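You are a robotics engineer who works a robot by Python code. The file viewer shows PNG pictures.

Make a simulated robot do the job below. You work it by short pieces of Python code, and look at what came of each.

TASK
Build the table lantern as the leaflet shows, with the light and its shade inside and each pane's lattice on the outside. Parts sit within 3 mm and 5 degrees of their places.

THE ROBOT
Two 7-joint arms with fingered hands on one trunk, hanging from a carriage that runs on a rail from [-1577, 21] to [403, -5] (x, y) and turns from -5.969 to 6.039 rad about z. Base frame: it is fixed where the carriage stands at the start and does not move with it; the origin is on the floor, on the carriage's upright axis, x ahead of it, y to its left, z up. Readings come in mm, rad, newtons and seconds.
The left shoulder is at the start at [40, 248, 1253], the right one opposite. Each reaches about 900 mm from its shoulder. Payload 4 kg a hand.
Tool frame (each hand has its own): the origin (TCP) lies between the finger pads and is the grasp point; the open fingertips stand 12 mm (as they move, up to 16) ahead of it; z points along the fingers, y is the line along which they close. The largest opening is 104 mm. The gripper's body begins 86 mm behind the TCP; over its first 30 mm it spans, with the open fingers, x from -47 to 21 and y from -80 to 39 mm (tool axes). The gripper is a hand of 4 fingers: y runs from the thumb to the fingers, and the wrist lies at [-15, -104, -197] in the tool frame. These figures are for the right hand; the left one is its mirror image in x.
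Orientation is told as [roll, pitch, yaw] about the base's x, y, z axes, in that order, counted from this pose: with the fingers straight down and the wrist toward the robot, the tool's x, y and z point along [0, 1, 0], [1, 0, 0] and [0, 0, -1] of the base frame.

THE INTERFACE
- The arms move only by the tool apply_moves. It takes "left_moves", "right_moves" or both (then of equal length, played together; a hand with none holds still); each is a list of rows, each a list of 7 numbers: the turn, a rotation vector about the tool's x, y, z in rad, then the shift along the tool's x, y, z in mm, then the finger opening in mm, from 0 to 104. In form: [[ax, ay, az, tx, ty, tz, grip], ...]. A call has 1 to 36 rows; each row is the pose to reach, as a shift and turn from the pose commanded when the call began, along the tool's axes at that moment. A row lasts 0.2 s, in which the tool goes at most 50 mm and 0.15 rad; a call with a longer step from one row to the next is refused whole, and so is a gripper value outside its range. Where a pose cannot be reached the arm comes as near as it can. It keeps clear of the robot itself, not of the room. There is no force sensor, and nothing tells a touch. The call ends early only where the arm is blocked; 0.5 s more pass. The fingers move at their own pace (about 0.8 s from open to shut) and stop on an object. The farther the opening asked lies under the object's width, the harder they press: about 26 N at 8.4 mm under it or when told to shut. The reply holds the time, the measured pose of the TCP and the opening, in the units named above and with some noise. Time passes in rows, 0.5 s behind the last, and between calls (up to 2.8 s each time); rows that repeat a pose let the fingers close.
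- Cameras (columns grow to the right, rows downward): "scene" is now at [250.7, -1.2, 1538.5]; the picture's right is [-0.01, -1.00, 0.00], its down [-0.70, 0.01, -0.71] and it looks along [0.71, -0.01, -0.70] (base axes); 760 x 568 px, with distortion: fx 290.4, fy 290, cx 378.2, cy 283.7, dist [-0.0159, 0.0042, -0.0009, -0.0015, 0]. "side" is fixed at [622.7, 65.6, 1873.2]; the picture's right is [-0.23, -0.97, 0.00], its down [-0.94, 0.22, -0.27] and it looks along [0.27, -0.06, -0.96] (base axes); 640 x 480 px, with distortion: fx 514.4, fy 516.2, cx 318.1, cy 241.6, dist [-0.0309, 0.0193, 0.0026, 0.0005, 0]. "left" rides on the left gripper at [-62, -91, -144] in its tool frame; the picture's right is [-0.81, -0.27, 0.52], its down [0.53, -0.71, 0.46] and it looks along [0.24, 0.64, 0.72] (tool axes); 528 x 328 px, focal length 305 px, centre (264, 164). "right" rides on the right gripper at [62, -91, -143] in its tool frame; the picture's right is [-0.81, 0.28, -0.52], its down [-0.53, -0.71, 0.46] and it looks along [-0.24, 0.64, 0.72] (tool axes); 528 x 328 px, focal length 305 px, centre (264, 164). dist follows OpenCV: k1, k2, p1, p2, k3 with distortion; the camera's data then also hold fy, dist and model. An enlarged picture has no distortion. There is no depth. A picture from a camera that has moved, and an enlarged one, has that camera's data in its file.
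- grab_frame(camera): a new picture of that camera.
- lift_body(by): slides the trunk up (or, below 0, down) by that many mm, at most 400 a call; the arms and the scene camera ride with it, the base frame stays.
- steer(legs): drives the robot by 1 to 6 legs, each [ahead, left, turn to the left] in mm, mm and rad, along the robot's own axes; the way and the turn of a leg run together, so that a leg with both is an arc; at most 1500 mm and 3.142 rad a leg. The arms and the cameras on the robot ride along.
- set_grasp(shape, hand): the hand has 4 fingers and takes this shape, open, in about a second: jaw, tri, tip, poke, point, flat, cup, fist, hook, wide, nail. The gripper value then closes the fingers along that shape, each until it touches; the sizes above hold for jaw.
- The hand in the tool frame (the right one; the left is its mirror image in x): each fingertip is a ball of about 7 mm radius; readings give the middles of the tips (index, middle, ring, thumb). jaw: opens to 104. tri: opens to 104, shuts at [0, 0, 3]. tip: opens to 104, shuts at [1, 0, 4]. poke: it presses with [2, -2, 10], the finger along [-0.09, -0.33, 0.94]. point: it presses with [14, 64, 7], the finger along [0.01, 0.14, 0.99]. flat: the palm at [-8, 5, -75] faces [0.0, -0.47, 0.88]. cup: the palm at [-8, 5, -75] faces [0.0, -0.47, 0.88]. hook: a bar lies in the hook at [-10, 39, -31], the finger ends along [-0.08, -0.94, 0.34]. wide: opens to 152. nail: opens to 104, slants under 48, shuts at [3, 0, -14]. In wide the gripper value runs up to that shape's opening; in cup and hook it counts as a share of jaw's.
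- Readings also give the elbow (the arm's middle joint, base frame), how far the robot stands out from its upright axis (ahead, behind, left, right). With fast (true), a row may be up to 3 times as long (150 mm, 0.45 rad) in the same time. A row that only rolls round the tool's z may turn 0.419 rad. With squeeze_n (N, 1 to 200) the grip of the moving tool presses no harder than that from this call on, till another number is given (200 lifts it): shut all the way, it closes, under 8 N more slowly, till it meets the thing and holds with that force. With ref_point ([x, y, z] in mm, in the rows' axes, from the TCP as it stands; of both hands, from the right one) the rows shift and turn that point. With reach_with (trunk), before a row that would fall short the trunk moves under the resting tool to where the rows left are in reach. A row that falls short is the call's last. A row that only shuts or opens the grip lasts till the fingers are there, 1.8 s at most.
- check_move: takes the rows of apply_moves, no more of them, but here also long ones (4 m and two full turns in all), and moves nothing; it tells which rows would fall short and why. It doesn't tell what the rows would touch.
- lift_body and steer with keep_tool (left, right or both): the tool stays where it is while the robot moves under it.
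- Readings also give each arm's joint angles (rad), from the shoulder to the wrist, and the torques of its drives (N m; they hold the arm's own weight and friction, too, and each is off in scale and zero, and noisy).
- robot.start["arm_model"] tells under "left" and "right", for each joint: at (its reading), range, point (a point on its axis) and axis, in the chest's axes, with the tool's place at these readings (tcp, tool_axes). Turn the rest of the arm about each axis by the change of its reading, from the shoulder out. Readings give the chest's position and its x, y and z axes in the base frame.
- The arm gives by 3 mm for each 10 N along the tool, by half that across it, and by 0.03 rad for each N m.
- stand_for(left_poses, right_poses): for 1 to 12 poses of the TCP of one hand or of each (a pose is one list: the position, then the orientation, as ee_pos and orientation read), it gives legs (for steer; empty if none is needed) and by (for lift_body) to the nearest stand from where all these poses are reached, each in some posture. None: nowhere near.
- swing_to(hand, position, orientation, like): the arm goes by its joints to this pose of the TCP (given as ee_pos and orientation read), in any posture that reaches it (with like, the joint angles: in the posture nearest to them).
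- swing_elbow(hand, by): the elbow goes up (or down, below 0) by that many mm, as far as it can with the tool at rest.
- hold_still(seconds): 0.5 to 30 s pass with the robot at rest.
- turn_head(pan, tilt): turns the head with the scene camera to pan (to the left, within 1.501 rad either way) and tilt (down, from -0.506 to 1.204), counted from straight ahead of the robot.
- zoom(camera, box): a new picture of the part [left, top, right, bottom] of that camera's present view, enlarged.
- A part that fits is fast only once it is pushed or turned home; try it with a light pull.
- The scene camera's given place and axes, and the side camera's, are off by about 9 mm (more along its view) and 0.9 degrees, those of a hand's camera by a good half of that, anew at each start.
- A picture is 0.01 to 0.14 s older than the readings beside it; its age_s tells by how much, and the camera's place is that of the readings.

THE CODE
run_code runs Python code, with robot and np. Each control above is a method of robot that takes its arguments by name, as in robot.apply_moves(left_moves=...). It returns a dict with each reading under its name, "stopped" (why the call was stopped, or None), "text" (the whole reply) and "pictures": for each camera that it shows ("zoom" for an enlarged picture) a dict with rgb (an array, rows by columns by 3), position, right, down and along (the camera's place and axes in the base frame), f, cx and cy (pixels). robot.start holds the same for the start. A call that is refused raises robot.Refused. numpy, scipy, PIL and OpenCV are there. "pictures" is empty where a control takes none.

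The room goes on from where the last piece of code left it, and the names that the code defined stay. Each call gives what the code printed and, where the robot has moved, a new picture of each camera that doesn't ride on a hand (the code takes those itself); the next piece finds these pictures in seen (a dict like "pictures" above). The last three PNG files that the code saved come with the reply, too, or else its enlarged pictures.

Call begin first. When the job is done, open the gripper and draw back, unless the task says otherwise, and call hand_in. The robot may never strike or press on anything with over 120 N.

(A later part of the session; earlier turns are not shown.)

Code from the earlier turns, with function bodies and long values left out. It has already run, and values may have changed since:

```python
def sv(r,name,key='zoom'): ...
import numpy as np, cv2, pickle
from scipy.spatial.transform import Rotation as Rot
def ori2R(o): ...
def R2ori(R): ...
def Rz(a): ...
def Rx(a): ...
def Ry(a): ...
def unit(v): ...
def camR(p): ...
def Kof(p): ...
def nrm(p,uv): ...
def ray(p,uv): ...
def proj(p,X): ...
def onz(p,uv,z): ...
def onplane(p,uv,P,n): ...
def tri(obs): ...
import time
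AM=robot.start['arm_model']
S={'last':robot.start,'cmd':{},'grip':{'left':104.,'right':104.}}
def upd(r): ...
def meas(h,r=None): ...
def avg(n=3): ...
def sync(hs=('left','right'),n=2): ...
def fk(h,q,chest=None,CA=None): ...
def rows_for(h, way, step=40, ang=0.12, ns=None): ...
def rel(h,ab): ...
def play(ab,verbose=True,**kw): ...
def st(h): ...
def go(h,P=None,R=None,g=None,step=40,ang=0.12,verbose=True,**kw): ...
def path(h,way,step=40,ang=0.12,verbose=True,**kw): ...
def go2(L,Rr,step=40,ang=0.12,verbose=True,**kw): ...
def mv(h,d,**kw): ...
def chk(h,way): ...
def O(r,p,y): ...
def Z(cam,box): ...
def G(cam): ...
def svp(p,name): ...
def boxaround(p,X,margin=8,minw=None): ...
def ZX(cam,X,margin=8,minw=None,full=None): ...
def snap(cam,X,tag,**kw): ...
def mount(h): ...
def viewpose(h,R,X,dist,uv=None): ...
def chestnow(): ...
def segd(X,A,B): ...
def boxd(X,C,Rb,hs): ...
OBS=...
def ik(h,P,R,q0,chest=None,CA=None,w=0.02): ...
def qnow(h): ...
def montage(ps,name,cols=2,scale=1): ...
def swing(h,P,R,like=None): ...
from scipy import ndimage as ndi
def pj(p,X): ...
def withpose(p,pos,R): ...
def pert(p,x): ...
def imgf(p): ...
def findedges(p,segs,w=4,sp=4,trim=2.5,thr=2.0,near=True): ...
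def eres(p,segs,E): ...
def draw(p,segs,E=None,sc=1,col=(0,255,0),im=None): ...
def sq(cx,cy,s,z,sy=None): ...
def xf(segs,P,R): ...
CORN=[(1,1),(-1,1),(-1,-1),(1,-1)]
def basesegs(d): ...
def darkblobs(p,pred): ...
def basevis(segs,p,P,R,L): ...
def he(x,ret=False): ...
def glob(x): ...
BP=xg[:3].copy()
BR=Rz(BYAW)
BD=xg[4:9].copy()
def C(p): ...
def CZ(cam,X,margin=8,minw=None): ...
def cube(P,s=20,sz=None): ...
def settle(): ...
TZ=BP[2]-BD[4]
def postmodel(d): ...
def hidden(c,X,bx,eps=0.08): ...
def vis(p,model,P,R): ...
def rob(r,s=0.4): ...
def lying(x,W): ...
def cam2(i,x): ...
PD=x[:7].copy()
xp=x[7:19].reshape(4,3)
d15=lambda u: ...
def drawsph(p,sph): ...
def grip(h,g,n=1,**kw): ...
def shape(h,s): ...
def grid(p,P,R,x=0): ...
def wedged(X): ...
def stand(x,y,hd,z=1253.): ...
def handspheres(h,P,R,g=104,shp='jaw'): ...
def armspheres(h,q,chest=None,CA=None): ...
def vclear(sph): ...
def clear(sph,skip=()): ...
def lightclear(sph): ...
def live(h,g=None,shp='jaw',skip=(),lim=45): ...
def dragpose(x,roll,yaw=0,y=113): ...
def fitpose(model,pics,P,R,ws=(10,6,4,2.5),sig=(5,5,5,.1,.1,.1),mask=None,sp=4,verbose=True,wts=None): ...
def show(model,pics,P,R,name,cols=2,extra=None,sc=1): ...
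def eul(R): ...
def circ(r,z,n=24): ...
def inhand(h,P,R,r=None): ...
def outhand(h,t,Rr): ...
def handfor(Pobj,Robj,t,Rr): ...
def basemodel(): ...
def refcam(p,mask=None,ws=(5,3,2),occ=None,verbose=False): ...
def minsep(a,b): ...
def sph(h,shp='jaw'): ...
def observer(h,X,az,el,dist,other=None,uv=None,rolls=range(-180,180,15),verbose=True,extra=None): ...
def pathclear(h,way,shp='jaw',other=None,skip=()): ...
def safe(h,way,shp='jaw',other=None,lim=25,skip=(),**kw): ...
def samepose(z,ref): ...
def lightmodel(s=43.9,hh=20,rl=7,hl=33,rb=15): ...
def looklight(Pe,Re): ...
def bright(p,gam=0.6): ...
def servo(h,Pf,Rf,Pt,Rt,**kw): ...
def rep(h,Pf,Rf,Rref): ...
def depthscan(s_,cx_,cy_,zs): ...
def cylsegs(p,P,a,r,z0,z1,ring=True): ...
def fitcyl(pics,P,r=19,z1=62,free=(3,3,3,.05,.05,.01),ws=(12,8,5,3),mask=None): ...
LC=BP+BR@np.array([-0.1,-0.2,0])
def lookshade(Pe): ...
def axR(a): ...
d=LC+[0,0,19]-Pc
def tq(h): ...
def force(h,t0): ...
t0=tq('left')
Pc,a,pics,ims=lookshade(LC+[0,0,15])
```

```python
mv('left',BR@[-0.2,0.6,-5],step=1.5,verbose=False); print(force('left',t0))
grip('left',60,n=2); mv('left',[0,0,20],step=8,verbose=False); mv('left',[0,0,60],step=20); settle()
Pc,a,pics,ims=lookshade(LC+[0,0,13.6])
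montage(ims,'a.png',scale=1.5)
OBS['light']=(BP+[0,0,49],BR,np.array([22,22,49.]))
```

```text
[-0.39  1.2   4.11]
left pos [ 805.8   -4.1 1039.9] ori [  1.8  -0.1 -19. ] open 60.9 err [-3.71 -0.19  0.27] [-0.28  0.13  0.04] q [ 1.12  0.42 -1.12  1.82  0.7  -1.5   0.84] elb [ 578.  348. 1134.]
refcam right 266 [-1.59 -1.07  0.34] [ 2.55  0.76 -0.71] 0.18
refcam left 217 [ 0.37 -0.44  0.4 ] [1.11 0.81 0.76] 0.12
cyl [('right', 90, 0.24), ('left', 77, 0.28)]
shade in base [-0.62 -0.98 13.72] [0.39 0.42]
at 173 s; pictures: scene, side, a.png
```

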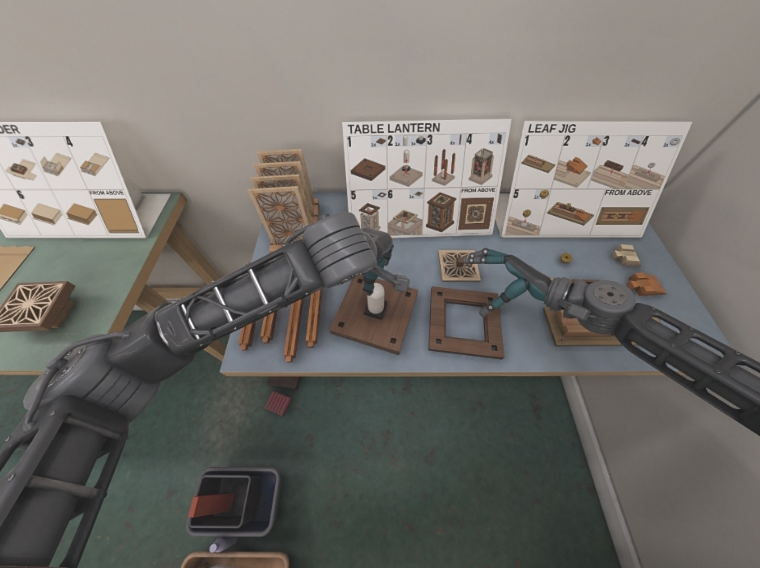

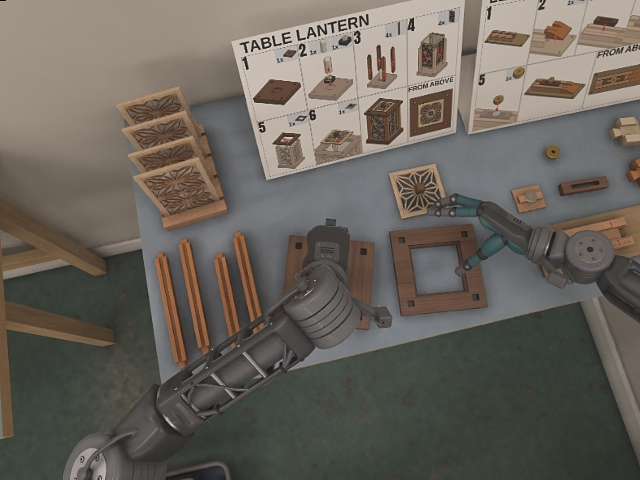

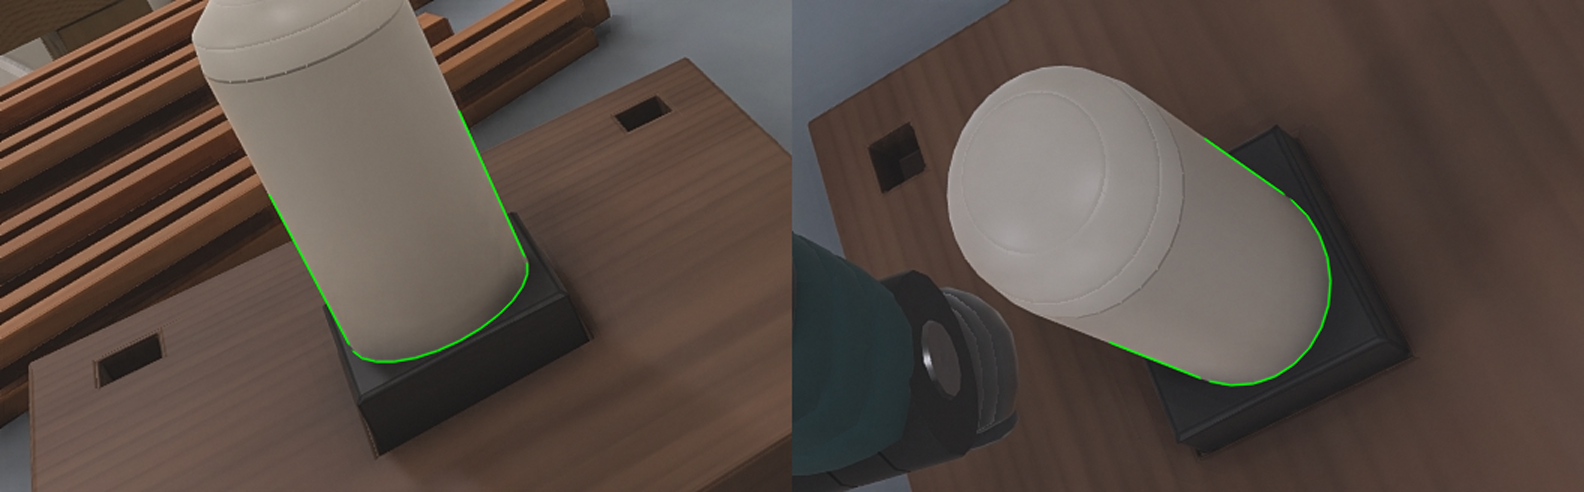

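```python
PM=postmodel(PD); PL=PD[0]
def cornerpose(k):
    a,b=CORN[k]; return BP+BR@np.array([a,b,0])*BD[1]/2, BR@Rz(np.radians([180,270,0,90][k]))
def pickpose(i):
    P,R=lying(xp[i],PD[1]); Rh=O(0,0,-90+np.degrees(xp[i][2])); c=P+R@[0,0,PL/2-3]
    return np.array([c[0],c[1],TZ+14.8]),Rh
def present(phi): return Rz(np.radians(phi+90))@O(-90,0,0)
lo,hi=np.array(AM['left']['range']).T
def rpt(h,P,R,q0,g=30,shp='jaw',other=None):
    q,e=ik(h,P,R,q0); lo,hi=np.array(AM[h]['range']).T; sp=handspheres(h,P,R,g,shp)+armspheres(h,q)
    print(h,np.round(P),np.round(np.degrees(R2ori(R))),'e',round(e,2),'m',round(min((q-lo).min(),(hi-q).min()),2),q,{k:v for k,v in clear(sp).items() if v<50},minsep(sp,other) if other else ''); return q,sp
q=qnow('left')
for i in range(4): q,_=rpt('left',*pickpose(i),q)
HP=np.array([790,190,1045.])
qr=np.array([1.5,0.9,-1.3,1.7,1.2,-1.4,0.5])
for phi,psi in ((-30,-30),(-40,-40),(-60,30),(-90,0),(-100,80),(-120,60)):
    q,sp=rpt('left',HP,present(phi),q); rpt('right',HP+[0,0,89],O(0,0,psi),qr,shp='tri',other=sp[20:]); print('  delta',phi+90-psi)
for k,psi in ((0,71),(1,-19),(2,-19),(2,71),(3,-19),(3,71)):
    P,R=cornerpose(k); rpt('right',P+[0,0,PL-12],O(0,0,psi),qr,shp='tri')
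```

```text
left [828. 306. 878.] [  0.   0. -89.] e 0.0 m 0.5 [ 0.74  0.69 -0.58  1.15  1.51 -1.51 -1.42] {'table': 4, 'posts': -18} 
left [845. 257. 878.] [  0.   0. -90.] e 0.0 m 0.52 [ 0.79  0.6  -0.63  1.12  1.47 -1.49 -1.37] {'table': 4, 'posts': -18} 
left [799. 195. 878.] [  0.   0. -90.] e 0.0 m 0.58 [ 0.66  0.63 -0.64  1.41  1.43 -1.42 -1.17] {'table': 4, 'posts': -18} 
left [833. 150. 878.] [  0.   0. -90.] e 0.0 m 0.6 [ 0.77  0.49 -0.7   1.26  1.38 -1.41 -1.17] {'table': 4, 'base': 26, 'posts': -18} 
left [ 790.  190. 1045.] [-90.   0.  60.] e 0.0 m 0.3 [-0.28  0.07 -0.16  2.21  2.41  0.47 -0.87] {} 
right [ 790.  190. 1134.] [  0.   0. -30.] e 0.0 m 0.0 [ 1.67 -0.4  -1.45  0.92  0.94 -1.83  1.71] {} 72
  delta 90
left [ 790.  190. 1045.] [-90.   0.  50.] e 0.0 m 0.21 [-0.25  0.33 -0.16  2.21  2.65  0.43 -0.83] {} 
right [ 790.  190. 1134.] [  0.   0. -40.] e 1.15 m 0.0 [ 1.76 -0.4  -1.57  0.91  1.14 -1.82  1.9 ] {} 72
  delta 90
left [ 790.  190. 1045.] [-90.   0.  30.] e 0.0 m 0.0 [-0.16  0.79 -0.22  2.11  2.86  0.16 -0.58] {} 
right [ 790.  190. 1134.] [ 0.  0. 30.] e 0.0 m 0.35 [ 1.57 -0.06 -1.37  1.34  1.04 -1.34  0.86] {} 69
  delta 0
left [ 790.  190. 1045.] [-90.   0.   0.] e 0.0 m 0.07 [ 0.22  1.03 -0.51  1.78  2.79 -0.49 -0.24] {} 
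right [ 790.  190. 1134.] [0. 0. 0.] e 0.0 m 0.21 [ 1.62 -0.2  -1.41  1.22  0.93 -1.6   1.35] {} 69
  delta 0
left [ 790.  190. 1045.] [-90.   0. -10.] e 0.0 m 0.13 [ 0.37  0.99 -0.6   1.63  2.73 -0.73 -0.18] {} 
right [ 790.  190. 1134.] [ 0.  0. 80.] e 0.0 m 0.34 [ 1.48 -0.07 -1.2   1.11  1.49 -1.24 -0.29] {} 71
  delta -90
left [ 790.  190. 1045.] [-90.   0. -30.] e 0.0 m 0.24 [ 0.65  0.84 -0.74  1.28  2.63 -1.21 -0.12] {} 
right [ 790.  190. 1134.] [ 0.  0. 60.] e 0.0 m 0.39 [ 1.52 -0.01 -1.29  1.26  1.31 -1.19  0.2 ] {} 71
  delta -90
right [ 890.   38. 1084.] [ 0.  0. 71.] e 0.0 m 0.6 [ 1.39  0.2  -1.17  1.08  1.51 -1.22 -0.46] {} 
right [ 769.   80. 1084.] [  0.   0. -19.] e 0.0 m 0.15 [ 1.48  0.06 -1.41  1.59  0.83 -1.85  1.69] {} 
right [ 726.  -41. 1084.] [  0.   0. -19.] e 0.0 m 0.09 [ 1.42  0.44 -1.36  2.04  0.86 -1.92  1.72] {} 
right [ 726.  -41. 1084.] [ 0.  0. 71.] e 0.0 m 0.57 [ 1.32  0.72 -1.22  1.94  1.51 -1.17 -0.08] {} 
right [ 847.  -84. 1084.] [  0.   0. -19.] e 0.0 m 0.33 [ 1.46  0.47 -1.37  1.69  0.84 -1.67  1.44] {} 
right [ 847.  -84. 1084.] [ 0.  0. 71.] e 0.0 m 0.76 [ 1.32  0.58 -1.13  1.46  1.6  -1.25 -0.46] {}
at 173 s; pictures: none, as the robot has not moved
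```

```python
def present(phi): return Rz(np.radians(phi))@Ry(-np.pi/2)@O(0,0,-90)
print(present(0))
q0=np.array([0.7,0.6,-0.6,1.3,1.4,-1.4,-1.2])
for HP in (np.array([800,170,1045.]),np.array([860,180,1045.])):
  for phi,psi in ((-30,60),(20,20),(0,0),(-70,110),(-80,100),(60,-30)):
    q=q0
    for s_ in (0.33,0.66,1):
        Ri=O(0,0,-90)@Rot.from_rotvec(s_*Rot.from_matrix(O(0,0,-90).T@present(phi)).as_rotvec()).as_matrix(); q,e=ik('left',HP,Ri,q)
    q,sp=rpt('left',HP,present(phi),q); rpt('right',HP+[0,0,89],O(0,0,psi),qr,shp='tri',other=sp[20:]); print('  delta',phi+180-psi)
```

```text
[[ 0.  0.  1.]
 [ 0. -1.  0.]
 [ 1.  0. -0.]]
left [ 800.  170. 1045.] [  90.   -0. -120.] e 0.0 m 0.26 [ 0.06  0.42  0.06  1.88  1.82 -1.11 -2.74] {} 
right [ 800.  170. 1134.] [ 0.  0. 60.] e 0.0 m 0.43 [ 1.51  0.03 -1.28  1.28  1.32 -1.19  0.17] {} 71
  delta 90
left [ 800.  170. 1045.] [ 90.  -0. -70.] e 0.0 m 0.27 [-0.12  0.43 -0.33  2.24 -0.25 -0.46 -0.98] {} 
right [ 800.  170. 1134.] [ 0.  0. 20.] e 0.0 m 0.36 [ 1.58 -0.04 -1.38  1.35  0.99 -1.42  1.02] {} 74
  delta 180
left [ 800.  170. 1045.] [ 90.   0. -90.] e 0.0 m 0.33 [-0.05  0.81 -0.32  2.18  0.67 -0.17 -1.5 ] {} 
right [ 800.  170. 1134.] [0. 0. 0.] e 0.0 m 0.26 [ 1.61 -0.14 -1.4   1.27  0.93 -1.6   1.33] {} 74
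  delta 180
left [ 800.  170. 1045.] [  90.    0. -160.] e 0.0 m 0.07 [ 0.57  0.4  -0.1   1.21  2.04 -1.9  -2.93] {} 
right [ 800.  170. 1134.] [  0.   0. 110.] e 0.0 m 0.17 [ 1.49 -0.23 -1.04  0.7   1.65 -1.53 -1.02] {} 75
  delta 0
left [ 800.  170. 1045.] [  90.    0. -170.] e 0.55 m 0.0 [ 0.71  0.44 -0.28  1.04  2.14 -2.01 -3.  ] {} 
right [ 800.  170. 1134.] [  0.   0. 100.] e 0.0 m 0.26 [ 1.47 -0.14 -1.09  0.88  1.62 -1.42 -0.79] {} 75
  delta 0
left [ 800.  170. 1045.] [ 90.   0. -30.] e 0.0 m 0.34 [ 0.66  0.52 -1.2   1.99 -0.78 -1.67 -0.15] {} 
right [ 800.  170. 1134.] [  0.   0. -30.] e 0.0 m 0.07 [ 1.65 -0.34 -1.43  0.99  0.92 -1.84  1.7 ] {} 71
  delta 270
left [ 860.  180. 1045.] [  90.   -0. -120.] e 0.0 m 0.22 [ 0.25  0.4   0.    1.65  1.83 -1.15 -2.79] {} 
right [ 860.  180. 1134.] [ 0.  0. 60.] e 0.0 m 0.28 [ 1.53 -0.12 -1.24  0.91  1.37 -1.17 -0.06] {} 71
  delta 90
left [ 860.  180. 1045.] [ 90.  -0. -70.] e 0.0 m 0.44 [ 0.05  0.4  -0.32  2.07 -0.09 -0.43 -1.09] {} 
right [ 860.  180. 1134.] [ 0.  0. 20.] e 0.0 m 0.25 [ 1.6  -0.15 -1.38  1.04  1.03 -1.3   0.85] {} 74
  delta 180
left [ 860.  180. 1045.] [ 90.   0. -90.] e 0.0 m 0.52 [ 0.2   0.85 -0.48  1.99  0.87 -0.11 -1.59] {} 
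right [ 860.  180. 1134.] [0. 0. 0.] e 0.0 m 0.15 [ 1.64 -0.25 -1.42  0.93  0.95 -1.46  1.17] {} 74
  delta 180
left [ 860.  180. 1045.] [  90.    0. -160.] e 0.86 m 0.0 [ 0.78  0.29 -0.01  0.88  1.83 -2.01 -3.  ] {} 
right [ 860.  180. 1134.] [  0.   0. 110.] e 2.27 m 0.0 [ 1.69 -0.4  -1.56  0.2   2.25 -1.42 -1.32] {} 75
  delta 0
left [ 860.  180. 1045.] [  90.    0. -170.] e 3.05 m 0.0 [ 0.86  0.38 -0.27  0.81  2.04 -2.01 -3.  ] {} 
right [ 860.  180. 1134.] [  0.   0. 100.] e 1.06 m 0.0 [ 1.69 -0.4  -1.56  0.21  2.21 -1.37 -1.17] {} 75
  delta 0
left [ 860.  180. 1045.] [ 90.   0. -30.] e 0.0 m 0.47 [ 0.72  0.49 -1.14  1.82 -0.72 -1.54 -0.12] {} 
right [ 860.  180. 1134.] [  0.   0. -30.] e 1.33 m 0.0 [ 1.73 -0.4  -1.57  0.73  1.06 -1.62  1.6 ] {} 71
  delta 270
at 173 s; pictures: none, as the robot has not moved
```

```python
safe('left',[([790,100,1090],O(0,0,-30),None)],'tri'); shape('left','jaw')
def prepick(i,g=32,off=0):
    PG,RG=pickpose(i); PG=PG+RG@[0,off,0]
    safe('left',[(PG+[0,0,150],RG,g),(PG+[0,0,45],RG,g)],lim=20,step=35)
    settle(); e=meas('left')[0]-S['cmd']['left'][0]; print('err',e)
    go('left',PG,RG,g,step=8); settle(); st('left'); print(S['last']['left_fingertips'])
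    return PG,RG
PG,RG=prepick(0,32,-1)
Pp,Rp=lying(xp[0],PD[1])
ps=[CZ('left',cube(PG,40),margin=2),CZ('scene',cube(PG,40),margin=2),CZ('right',cube(PG,40),margin=2)]
show(PM,ps,Pp,Rp,'a.png')
```

```text
path {'light': 54} 0.0 every row is in reach
left pos [ 788.2  103.8 1091. ] ori [ -0.2  -0.4 -30. ] open 60.9 err [-1.8  3.8  1. ] [-0.4  -0.23  0.03] q [ 1.1   0.76 -0.94  2.    1.03 -1.41  0.54] elb [ 530.  447. 1160.]
path {'table': 49, 'posts': 27} 0.0 every row is in reach
left pos [830.4 304.1 921.8] ori [ -0.   -0.3 -88.6] open 31.6 err [ 1.95 -2.89 -1.56] [-0.29 -0.01  0.21] q [ 0.9   0.83 -0.85  1.22  1.74 -1.42 -1.35] elb [ 493.  469. 1126.]
err [ 2.25 -2.39 -1.36]
left pos [829.2 304.8 882.3] ori [  0.4  -0.9 -88.7] open 31.7 err [ 0.75 -2.19  3.94] [-0.85 -0.42  0.1 ] q [ 0.85  0.8  -0.85  1.16  1.72 -1.38 -1.43] elb [ 496.  462. 1113.]
left pos [829.5 304.4 882.4] ori [  0.5  -0.9 -88.8] open 31.8 err [ 1.05 -2.59  4.04] [-0.85 -0.48 -0.01] q [ 0.85  0.8  -0.85  1.16  1.72 -1.38 -1.43] elb [ 493.  456. 1111.]
[[-6.1, 22.7, 4.3], [10.2, 23.2, 3.5], [27.9, 23.8, 0.4], [-0.6, -24.0, 2.7]]
at 182 s; pictures: scene, side, a.png
```

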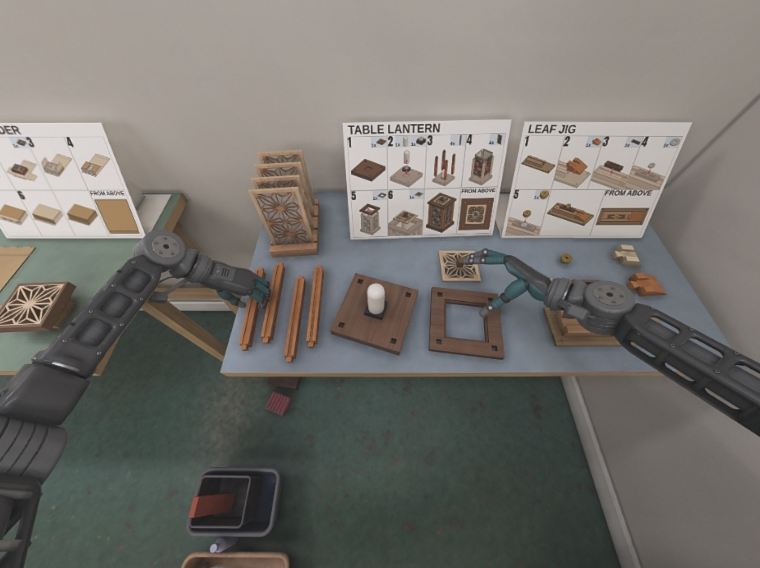

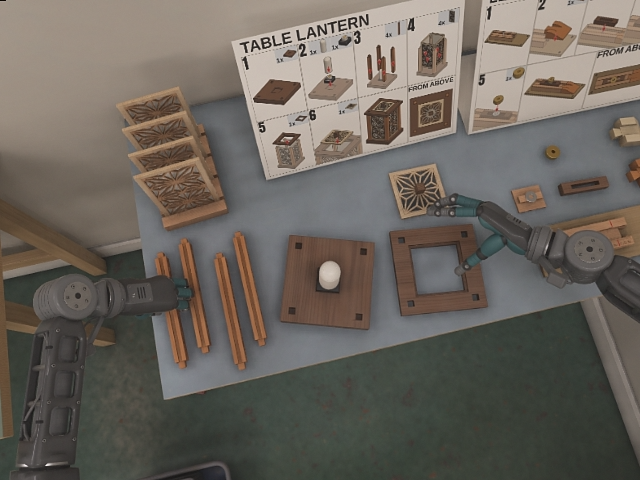

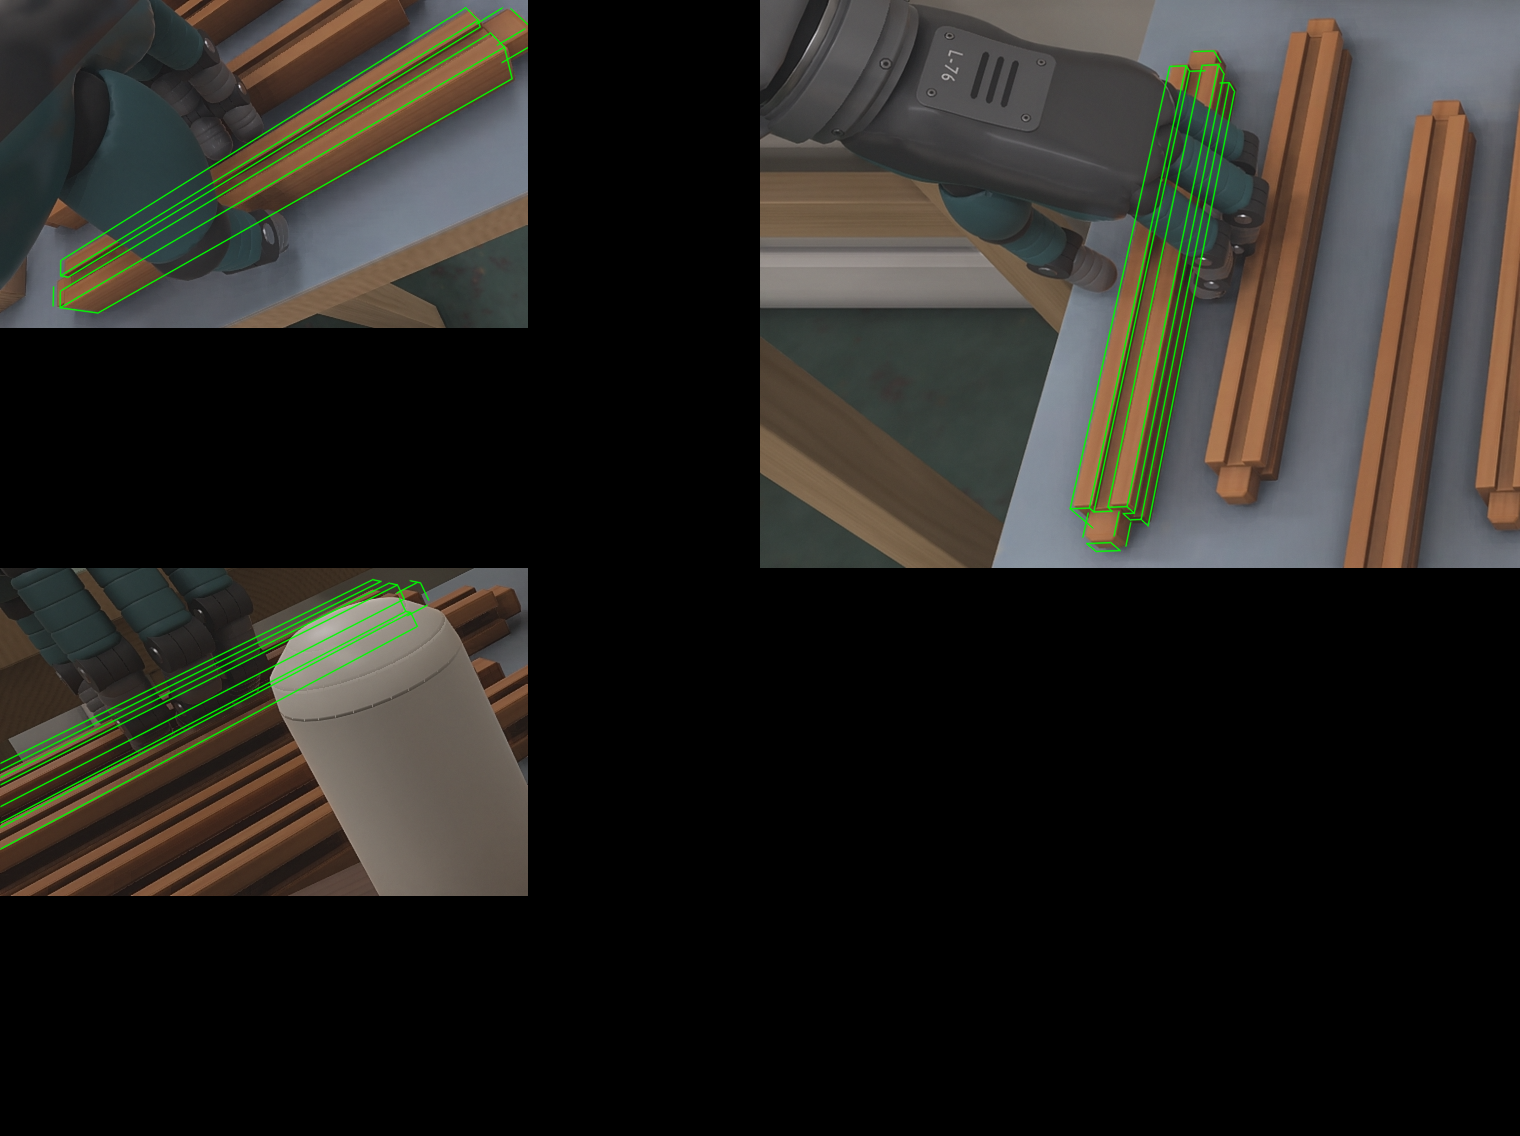

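```python
lib14=r'''
def fix(h,gain=1.0,tol=0.7,n=2,verbose=True):
    Pt,Rt=S['cmd'][h]
    for i in range(n):
        settle(); P,R=meas(h); e=P-Pt; a=Rot.from_matrix(R@Rt.T).as_rotvec()
        if np.linalg.norm(e)<tol and np.linalg.norm(a)<0.004: break
        S['cmd'][h]=(Pt+gain*e,Rot.from_rotvec(a*gain).as_matrix()@Rt); go(h,Pt,Rt,verbose=False)
    if verbose: st(h)
'''
open('lib14.py','w').write(lib14); exec(lib14)
go('left',PG+[0,0,28],RG,30,step=8); fix('left'); t0=tq('left')
go('left',PG,RG,30,step=6); settle(); st('left'); print(force('left',t0),S['last']['left_fingertips'])
ps=[CZ('left',cube(PG,40),margin=2),CZ('side',cube(PG,40),margin=2)]
show(PM,ps,Pp,Rp,'a.png',extra=xf(PM[0][:12],*lying(xp[1],PD[1])))
```

```text
left pos [826.8 306.4 904.5] ori [  0.1   0.  -88.8] open 30.1 err [-1.65 -0.59 -1.86] [ 0.   -0.06  0.04] q [ 0.88  0.84 -0.87  1.22  1.74 -1.4  -1.37] elb [ 491.  469. 1123.]
left pos [828.7 307.2 906.7] ori [  0.1   0.  -88.8] open 30.1 err [0.25 0.21 0.34] [ 0.   -0.06  0.04] q [ 0.89  0.83 -0.87  1.21  1.74 -1.41 -1.38] elb [ 495.  466. 1124.]
left pos [829.2 307.6 881.3] ori [  0.2  -0.2 -88.6] open 29.7 err [0.75 0.61 2.94] [-0.23 -0.18  0.16] q [ 0.86  0.8  -0.87  1.15  1.73 -1.38 -1.43] elb [ 492.  459. 1112.]
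left pos [828.1 306.6 879.3] ori [  0.1  -0.1 -88.6] open 30.1 err [-0.35 -0.39  0.94] [-0.11 -0.06  0.16] q [ 0.86  0.8  -0.87  1.16  1.72 -1.38 -1.42] elb [ 495.  456. 1111.]
[ 0.21  0.17 -0.47] [[-6.1, 22.2, 4.0], [9.5, 23.5, 3.5], [26.7, 23.9, 0.9], [-0.1, -23.1, 3.5]]
at 186 s; pictures: scene, side, a.png
```

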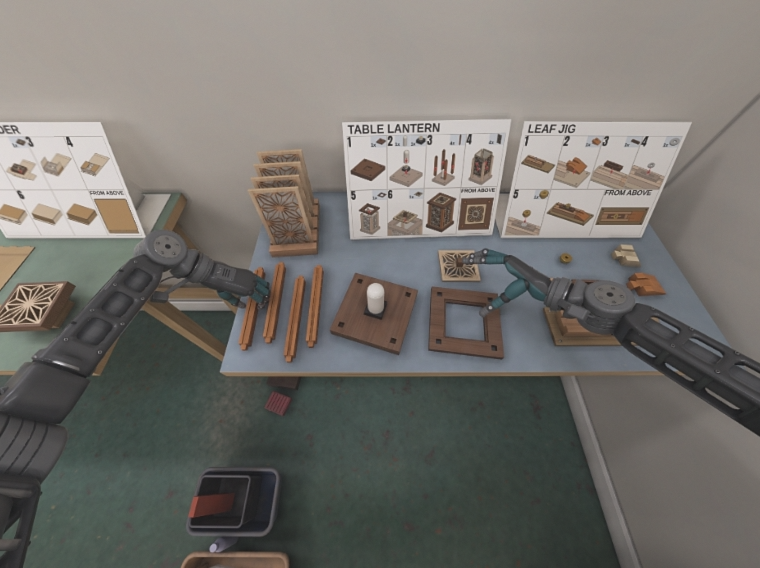

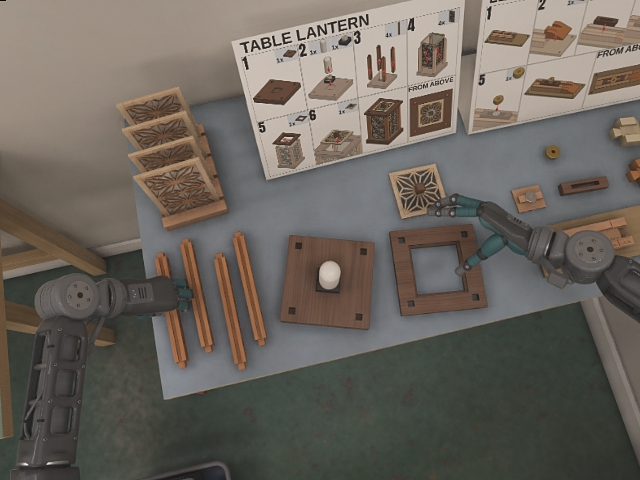

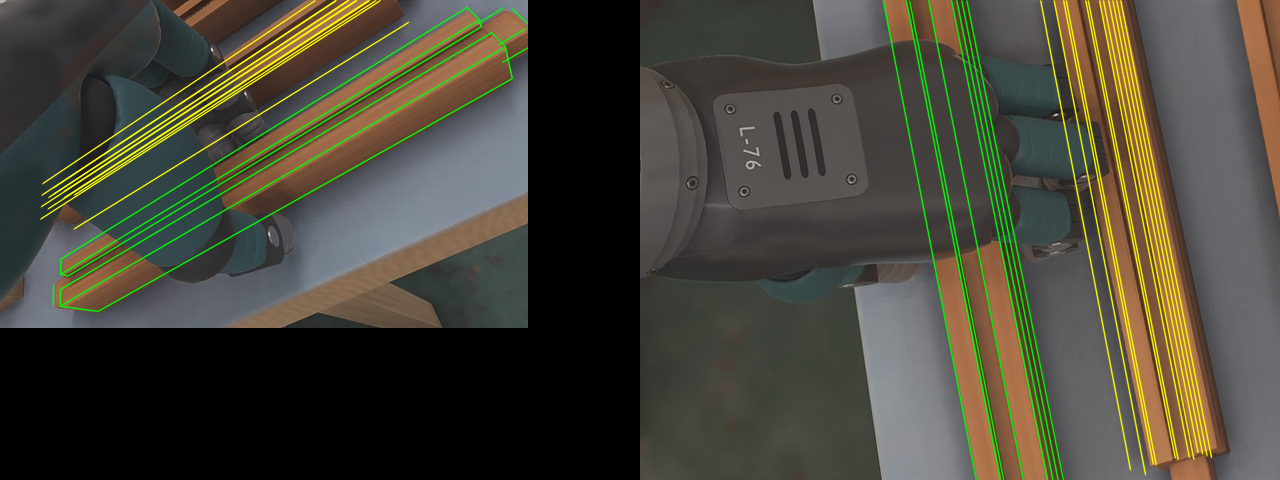

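```python
r=grip('left',0,n=2,squeeze_n=18); print(r['left_opening'],r['left_fingertips'])
tp,Rph=RG.T@(Pp-PG),RG.T@Rp
mv('left',[0,0,25],step=7); mv('left',[0,0,90],step=25); settle(); print(S['last']['left_opening'],S['last']['left_fingertips'])
def postbox(P,R,z0=-12,z1=None,s=14):
    z1=PL+12 if z1 is None else z1
    return np.array([P+R@[a*s,b*s,z] for a,b in CORN for z in (z0,z1)])
def woodmask(p,E):
    im=p['rgb'].astype(np.float32); m=((im[...,0]>1.45*im[...,2])&(im[...,0]>45)).astype(np.uint8); m=cv2.dilate(m,np.ones((5,5),np.uint8))
    return m[np.round(E[:,2]).astype(int),np.round(E[:,1]).astype(int)]>0
Pe,Re=outhand('left',tp,Rph)
ps=[CZ(c,postbox(Pe,Re),margin=4) for c in ('left','scene','side','right')]
Pf,Rf=fitpose(PM,ps,Pe,Re,mask=woodmask); print(inhand('left',Pf,Rf)[0],tp,eul(inhand('left',Pf,Rf)[1]@Rph.T))
show(PM,ps,Pf,Rf,'a.png')
```

```text
17.7 [[-6.3, 16.6, 4.1], [11.3, 15.3, 4.3], [26.9, 15.5, -0.2], [-1.9, -14.9, 2.6]]
left pos [829.1 307.9 904.4] ori [ -0.1   0.  -88.6] open 17.8 err [0.65 0.91 1.04] [-0.    0.06  0.16] q [ 0.88  0.82 -0.86  1.19  1.73 -1.41 -1.38] elb [ 494.  462. 1121.]
left pos [826.3 306.7 995. ] ori [ -0.1   0.  -88.6] open 17.7 err [-2.15 -0.29  1.64] [-0.    0.06  0.16] q [ 0.99  0.88 -0.83  1.31  1.77 -1.52 -1.24] elb [ 494.  478. 1155.]
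17.8 [[-6.3, 16.6, 4.1], [11.3, 15.3, 4.3], [27.7, 14.5, 0.0], [0.1, -14.7, 2.9]]
fit [('left', 495, 1.11), ('scene', 506, 1.24), ('side', 461, 1.03), ('right', 260, 0.65)]
[-100.01    4.47    2.41] [-100.4     1.      3.94] [ 6.43 -1.16 -2.04]
at 191 s; pictures: scene, side, a.png
```

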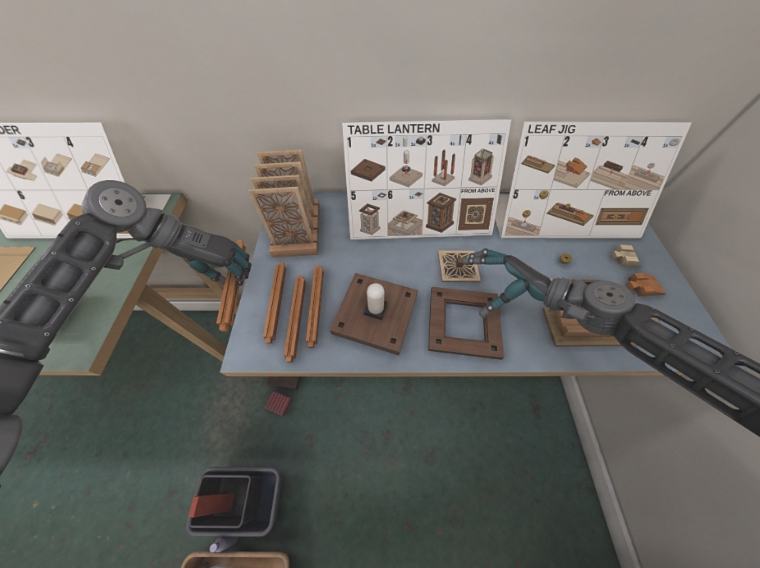

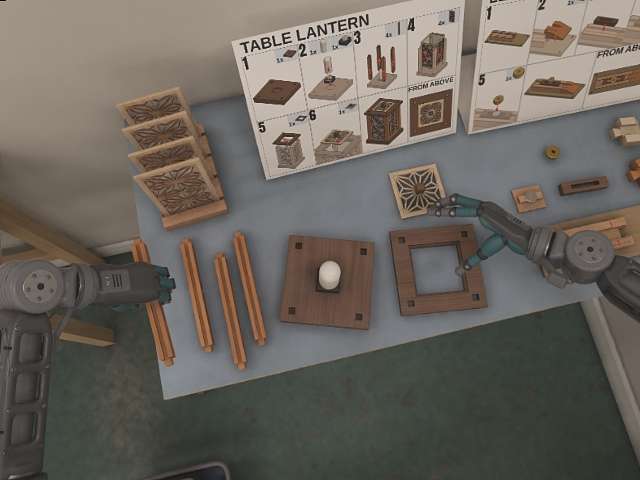

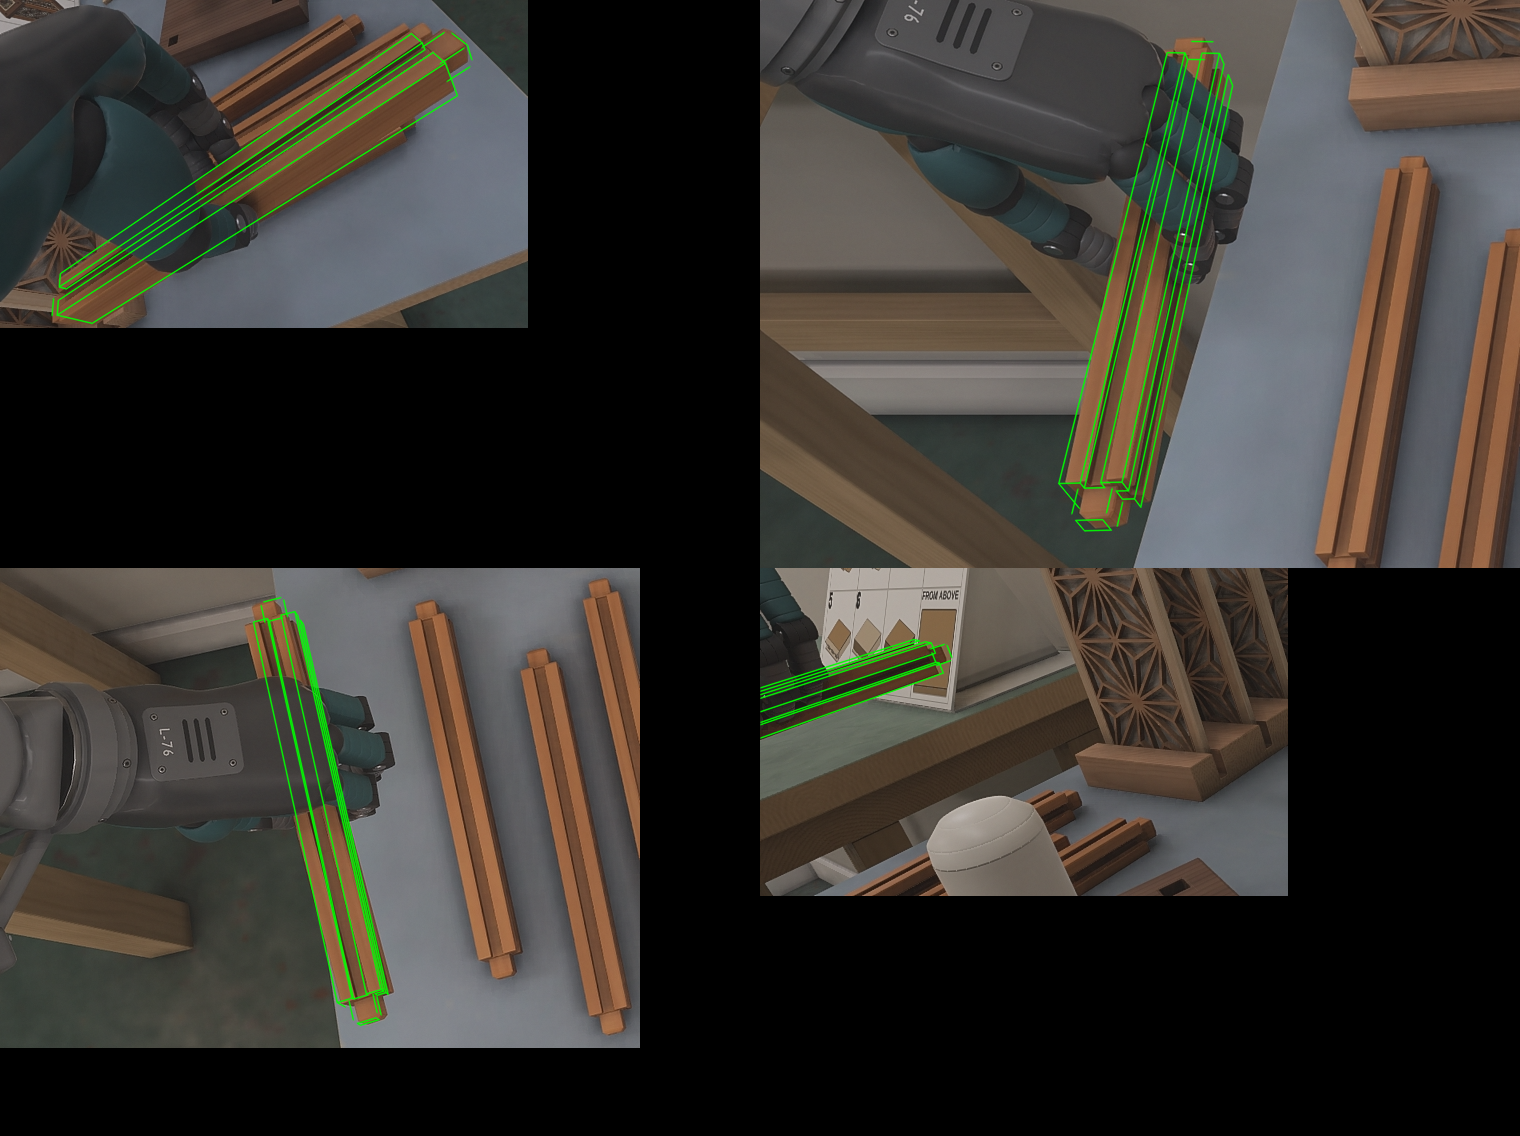

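```python
lib15=r'''
SHP={'left':'jaw','right':'jaw'}
def occluders():
    L=[]
    for h in ('left','right'):
        shp=S['last'][h+'_shape']; shp=shp if shp in('jaw','tri','tip') else 'tip'
        hs=handspheres(h,*meas(h),S['last'][h+'_opening'],shp)
        L+=[(c,r,h,i>=len(hs)-5) for i,(c,r) in enumerate(hs)]+[(c,r*0.9,h,True) for c,r in armspheres(h,qnow(h))]
    return L
def occl(p,X,occ):
    oc=[o for o in occ if not(o[3] and o[2]==p['cam'])]
    if not oc or not len(X): return np.zeros(len(X),bool)
    Cc=np.array([o[0] for o in oc])-p['position']; rr=np.array([o[1] for o in oc]); D=X-p['position']; L=np.linalg.norm(D,axis=1); U=D/L[:,None]
    t=U@Cc.T; d2=(Cc**2).sum(1)[None]-t*t
    return ((d2<rr[None]**2)&(t>0)&(t<L[:,None]+3)).any(1)
def samples(p,model,P,R,occ=None,sp=5,boxes=None):
    s,bx=model; c=R.T@(p['position']-P); H,W=p['rgb'].shape[:2]; X=[];D=[];K=[]
    for k,(a,b) in enumerate(s):
        uv=pj(p,[R@a+P,R@b+P]); L=min(np.linalg.norm(uv[1]-uv[0]),3000); n=int(L/sp)
        if L<4: continue
        n=max(n,1); t=(np.arange(n)+0.5)/n; X.append(a+(b-a)*t[:,None]); D.append(np.tile(unit(b-a),(n,1))); K+=[k]*n
    X=np.concatenate(X);D=np.concatenate(D);K=np.array(K); Xw=X@R.T+P; uv=pj(p,Xw)
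    ok=~hidden(c,X,bx)&(uv[:,0]>6)&(uv[:,0]<W-7)&(uv[:,1]>6)&(uv[:,1]<H-7)&((Xw-p['position'])@p['along']>20)
    if occ: ok&=~occl(p,Xw,occ)
    for (bm,Pb,Rb) in (boxes or []): ok&=~hidden(Rb.T@(p['position']-Pb),(Xw-Pb)@Rb,bm)
    X,D,K,Xw,uv=X[ok],D[ok],K[ok],Xw[ok],uv[ok]
    d=pj(p,Xw+D@R.T)-uv if len(X) else np.zeros((0,2)); d/=np.linalg.norm(d,axis=1)[:,None]+1e-9
    return X,np.c_[-d[:,1],d[:,0]],K
def profiles(p,uv,n,w,step=0.5):
    im=imgf(p); ts=np.arange(-w-step,w+step*1.01,step); d=np.c_[n[:,1],-n[:,0]]; pr=0
    for o in (-1.5,0,1.5):
        pts=(uv[:,None,:]+ts[None,:,None]*n[:,None,:]+o*d[:,None,:]).astype(np.float32)
        pr=pr+cv2.remap(im,pts[...,0],pts[...,1],cv2.INTER_LINEAR,borderMode=cv2.BORDER_REPLICATE)/3
    return ts[1:-1],np.linalg.norm(pr[:,2:]-pr[:,:-2],axis=2)/(2*step)
def track(model,pics,P,R,sig,center=(0,0,0),occ=None,boxes=None,W=26,camsig=None,seed=0,verbose=True,restarts=4,sp=5):
    """sig: 6 sigmas in the object's frame (mm, rad) about center"""
    P=np.array(P,float); c0=np.array(center,float); sig=np.array(sig,float); rng=np.random.default_rng(seed)
    def pose(x,P=P,R=R):
        Rn=R@Rot.from_rotvec(x[3:6]).as_matrix(); return P+R@(c0+x[:3])-Rn@c0,Rn
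    def lin(P,R,W,step):
        out=[]
        for p in pics:
            X,n,K=samples(p,model,P,R,occ,sp,boxes)
            if len(X)<3: out.append(None); continue
            uv=pj(p,X@R.T+P); J=np.zeros((len(X),6))
            for j in range(6):
                e=np.zeros(6); e[j]=1e-2 if j<3 else 1e-4; Pj,Rj=pose(e,P,R); J[:,j]=((pj(p,X@Rj.T+Pj)-uv)*n).sum(1)/e[j]
            ts,g=profiles(p,uv,n,W,step); out.append((J,ts,g,n,uv))
        return out
    Ls=[l for l in lin(P,R,W,1.0) if l]; J=np.concatenate([l[0] for l in Ls]); g=np.concatenate([l[2] for l in Ls]); g=np.minimum(g,10)**0.8
    idx=np.arange(len(J))[None]; best=None
    gs={s:ndi.gaussian_filter1d(g,s,axis=1,mode='nearest') for s in (2.5,1.6,1.0)}
    def score(xs,s):
        t=np.clip(np.round(xs@J.T+W).astype(int),0,g.shape[1]-1); return gs[s][idx,t].mean(1)-0.004*((xs/sig)**2).sum(1)
    for k in range(restarts):
        xs=rng.normal(size=(2500,6))*sig; sc=score(xs,2.5); top=xs[np.argsort(-sc)[:24]]; sd=sig*0.35
        for it in range(12):
            s=2.5 if it<2 else 1.6 if it<7 else 1.0
            c=top[:,None,:]+rng.normal(size=(len(top),40,6))*sd*rng.uniform(0.2,1,(len(top),40,1)); c[:,0]=top
            sc=score(c.reshape(-1,6),s).reshape(len(top),-1); top=c[np.arange(len(top)),sc.argmax(1)]; sc=sc.max(1); sd=sd*0.82
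            if it in(3,7): top=top[np.argsort(-sc)[:len(top)//2]]; sc=np.sort(sc)[::-1][:len(top)]
        if best is None or sc.max()>best[0]: best=(sc.max(),top[sc.argmax()])
    Pn,Rn=pose(best[1]); sh=np.zeros((len(pics),2))
    for w in (3.5,2.5,2):
        Ls=lin(Pn,Rn,w+4,0.5); A=[];b=[];wt=[];own=[]
        for i,l in enumerate(Ls):
            if l is None: continue
            J,ts,g,n,uv=l; t0=n@sh[i]; gw=g*np.exp(-0.5*((ts[None]-t0[:,None])/w)**2)*(np.abs(ts[None]-t0[:,None])<=w)
            loc=np.zeros_like(g,bool); loc[:,1:-1]=(g[:,1:-1]>=g[:,:-2])&(g[:,1:-1]>=g[:,2:]); gw=gw*loc; j=np.clip(gw.argmax(1),1,len(ts)-2); r_=np.arange(len(j))
            ok=(gw[r_,j]>0)&(g[r_,j]>2); den=g[r_,j-1]-2*g[r_,j]+g[r_,j+1]; off=np.where(den<0,0.25*(g[r_,j-1]-g[r_,j+1])/np.minimum(den,-1e-9),0)
            E=np.zeros((len(j),2*len(pics))); E[:,2*i:2*i+2]=n
            A.append(np.c_[J,E][ok]); b.append((ts[j]+off)[ok]); wt.append(np.minimum(1,g[r_,j]/10)[ok]); own.append(np.full(ok.sum(),i))
        A=np.concatenate(A);b=np.concatenate(b);wt=np.concatenate(wt);own=np.concatenate(own)
        cs=np.repeat([(camsig or {}).get(p['cam'],0.0003)*p['f'] for p in pics],2); pr=np.diag(1/np.r_[sig,cs])
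        x=np.r_[np.zeros(6),sh.ravel()]
        for it in range(12):
            r=A@x-b; ww=wt/np.sqrt(1+(r/(w/4))**2)*0.6; x=np.linalg.lstsq(np.r_[A*ww[:,None],pr],np.r_[b*ww,np.zeros(len(pr))],rcond=None)[0]
        Pn,Rn=pose(x[:6],Pn,Rn); sh=x[6:].reshape(-1,2); r=A@x-b
    if verbose: print('track',round(best[0],2),[(p['cam'],int((own==i).sum()),round(float(np.median(np.abs(r[own==i]))),2) if (own==i).any() else None,np.round(sh[i],1).tolist()) for i,p in enumerate(pics)])
    return Pn,Rn
def show2(model,pics,P,R,name,occ=None,cols=2,sc=1,extra=None,boxes=None,gam=1):
    ims=[]
    for p in pics:
        im=(255*(p['rgb']/255.)**gam).astype(np.uint8); im=cv2.resize(im,None,fx=sc,fy=sc,interpolation=cv2.INTER_CUBIC)
        X,n,K=samples(p,model,P,R,occ,5,boxes)
        for u in (pj(p,X@R.T+P) if len(X) else []): cv2.circle(im,tuple(int(round(((v+.5)*sc-.5)*16)) for v in u),10,(0,255,0),-1,cv2.LINE_AA,4)
        if extra is not None: im=draw(p,extra,sc=sc,col=(255,255,0),im=im)
        ims.append(im)
    montage(ims,name,cols)
RAW={'left':0.002,'right':0.002,'scene':0.0015,'side':0.0005}
'''
open('lib15.py','w').write(lib15); exec(lib15)
t_=time.time(); occ=occluders()
Pf,Rf=track(PM,ps,Pe,Re,(2,2,2,.04,.04,.08),(0,0,PL/2),occ,camsig=RAW); print(time.time()-t_)
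print(inhand('left',Pf,Rf)[0],tp,eul(inhand('left',Pf,Rf)[1]@Rph.T))
show2(PM,ps,Pf,Rf,'a.png',occ)
```

```text
track 4.84 [('left', 317, 0.3, [0.1, -0.7]), ('scene', 450, 0.19, [0.6, -4.6]), ('side', 415, 0.21, [-0.6, 0.1]), ('right', 251, 0.15, [-0.3, 3.2])]
1.381878137588501
[-100.44    6.88    3.39] [-100.4     1.      3.94] [ 1.71 -0.57 -3.68]
at 191 s; pictures: a.png
```

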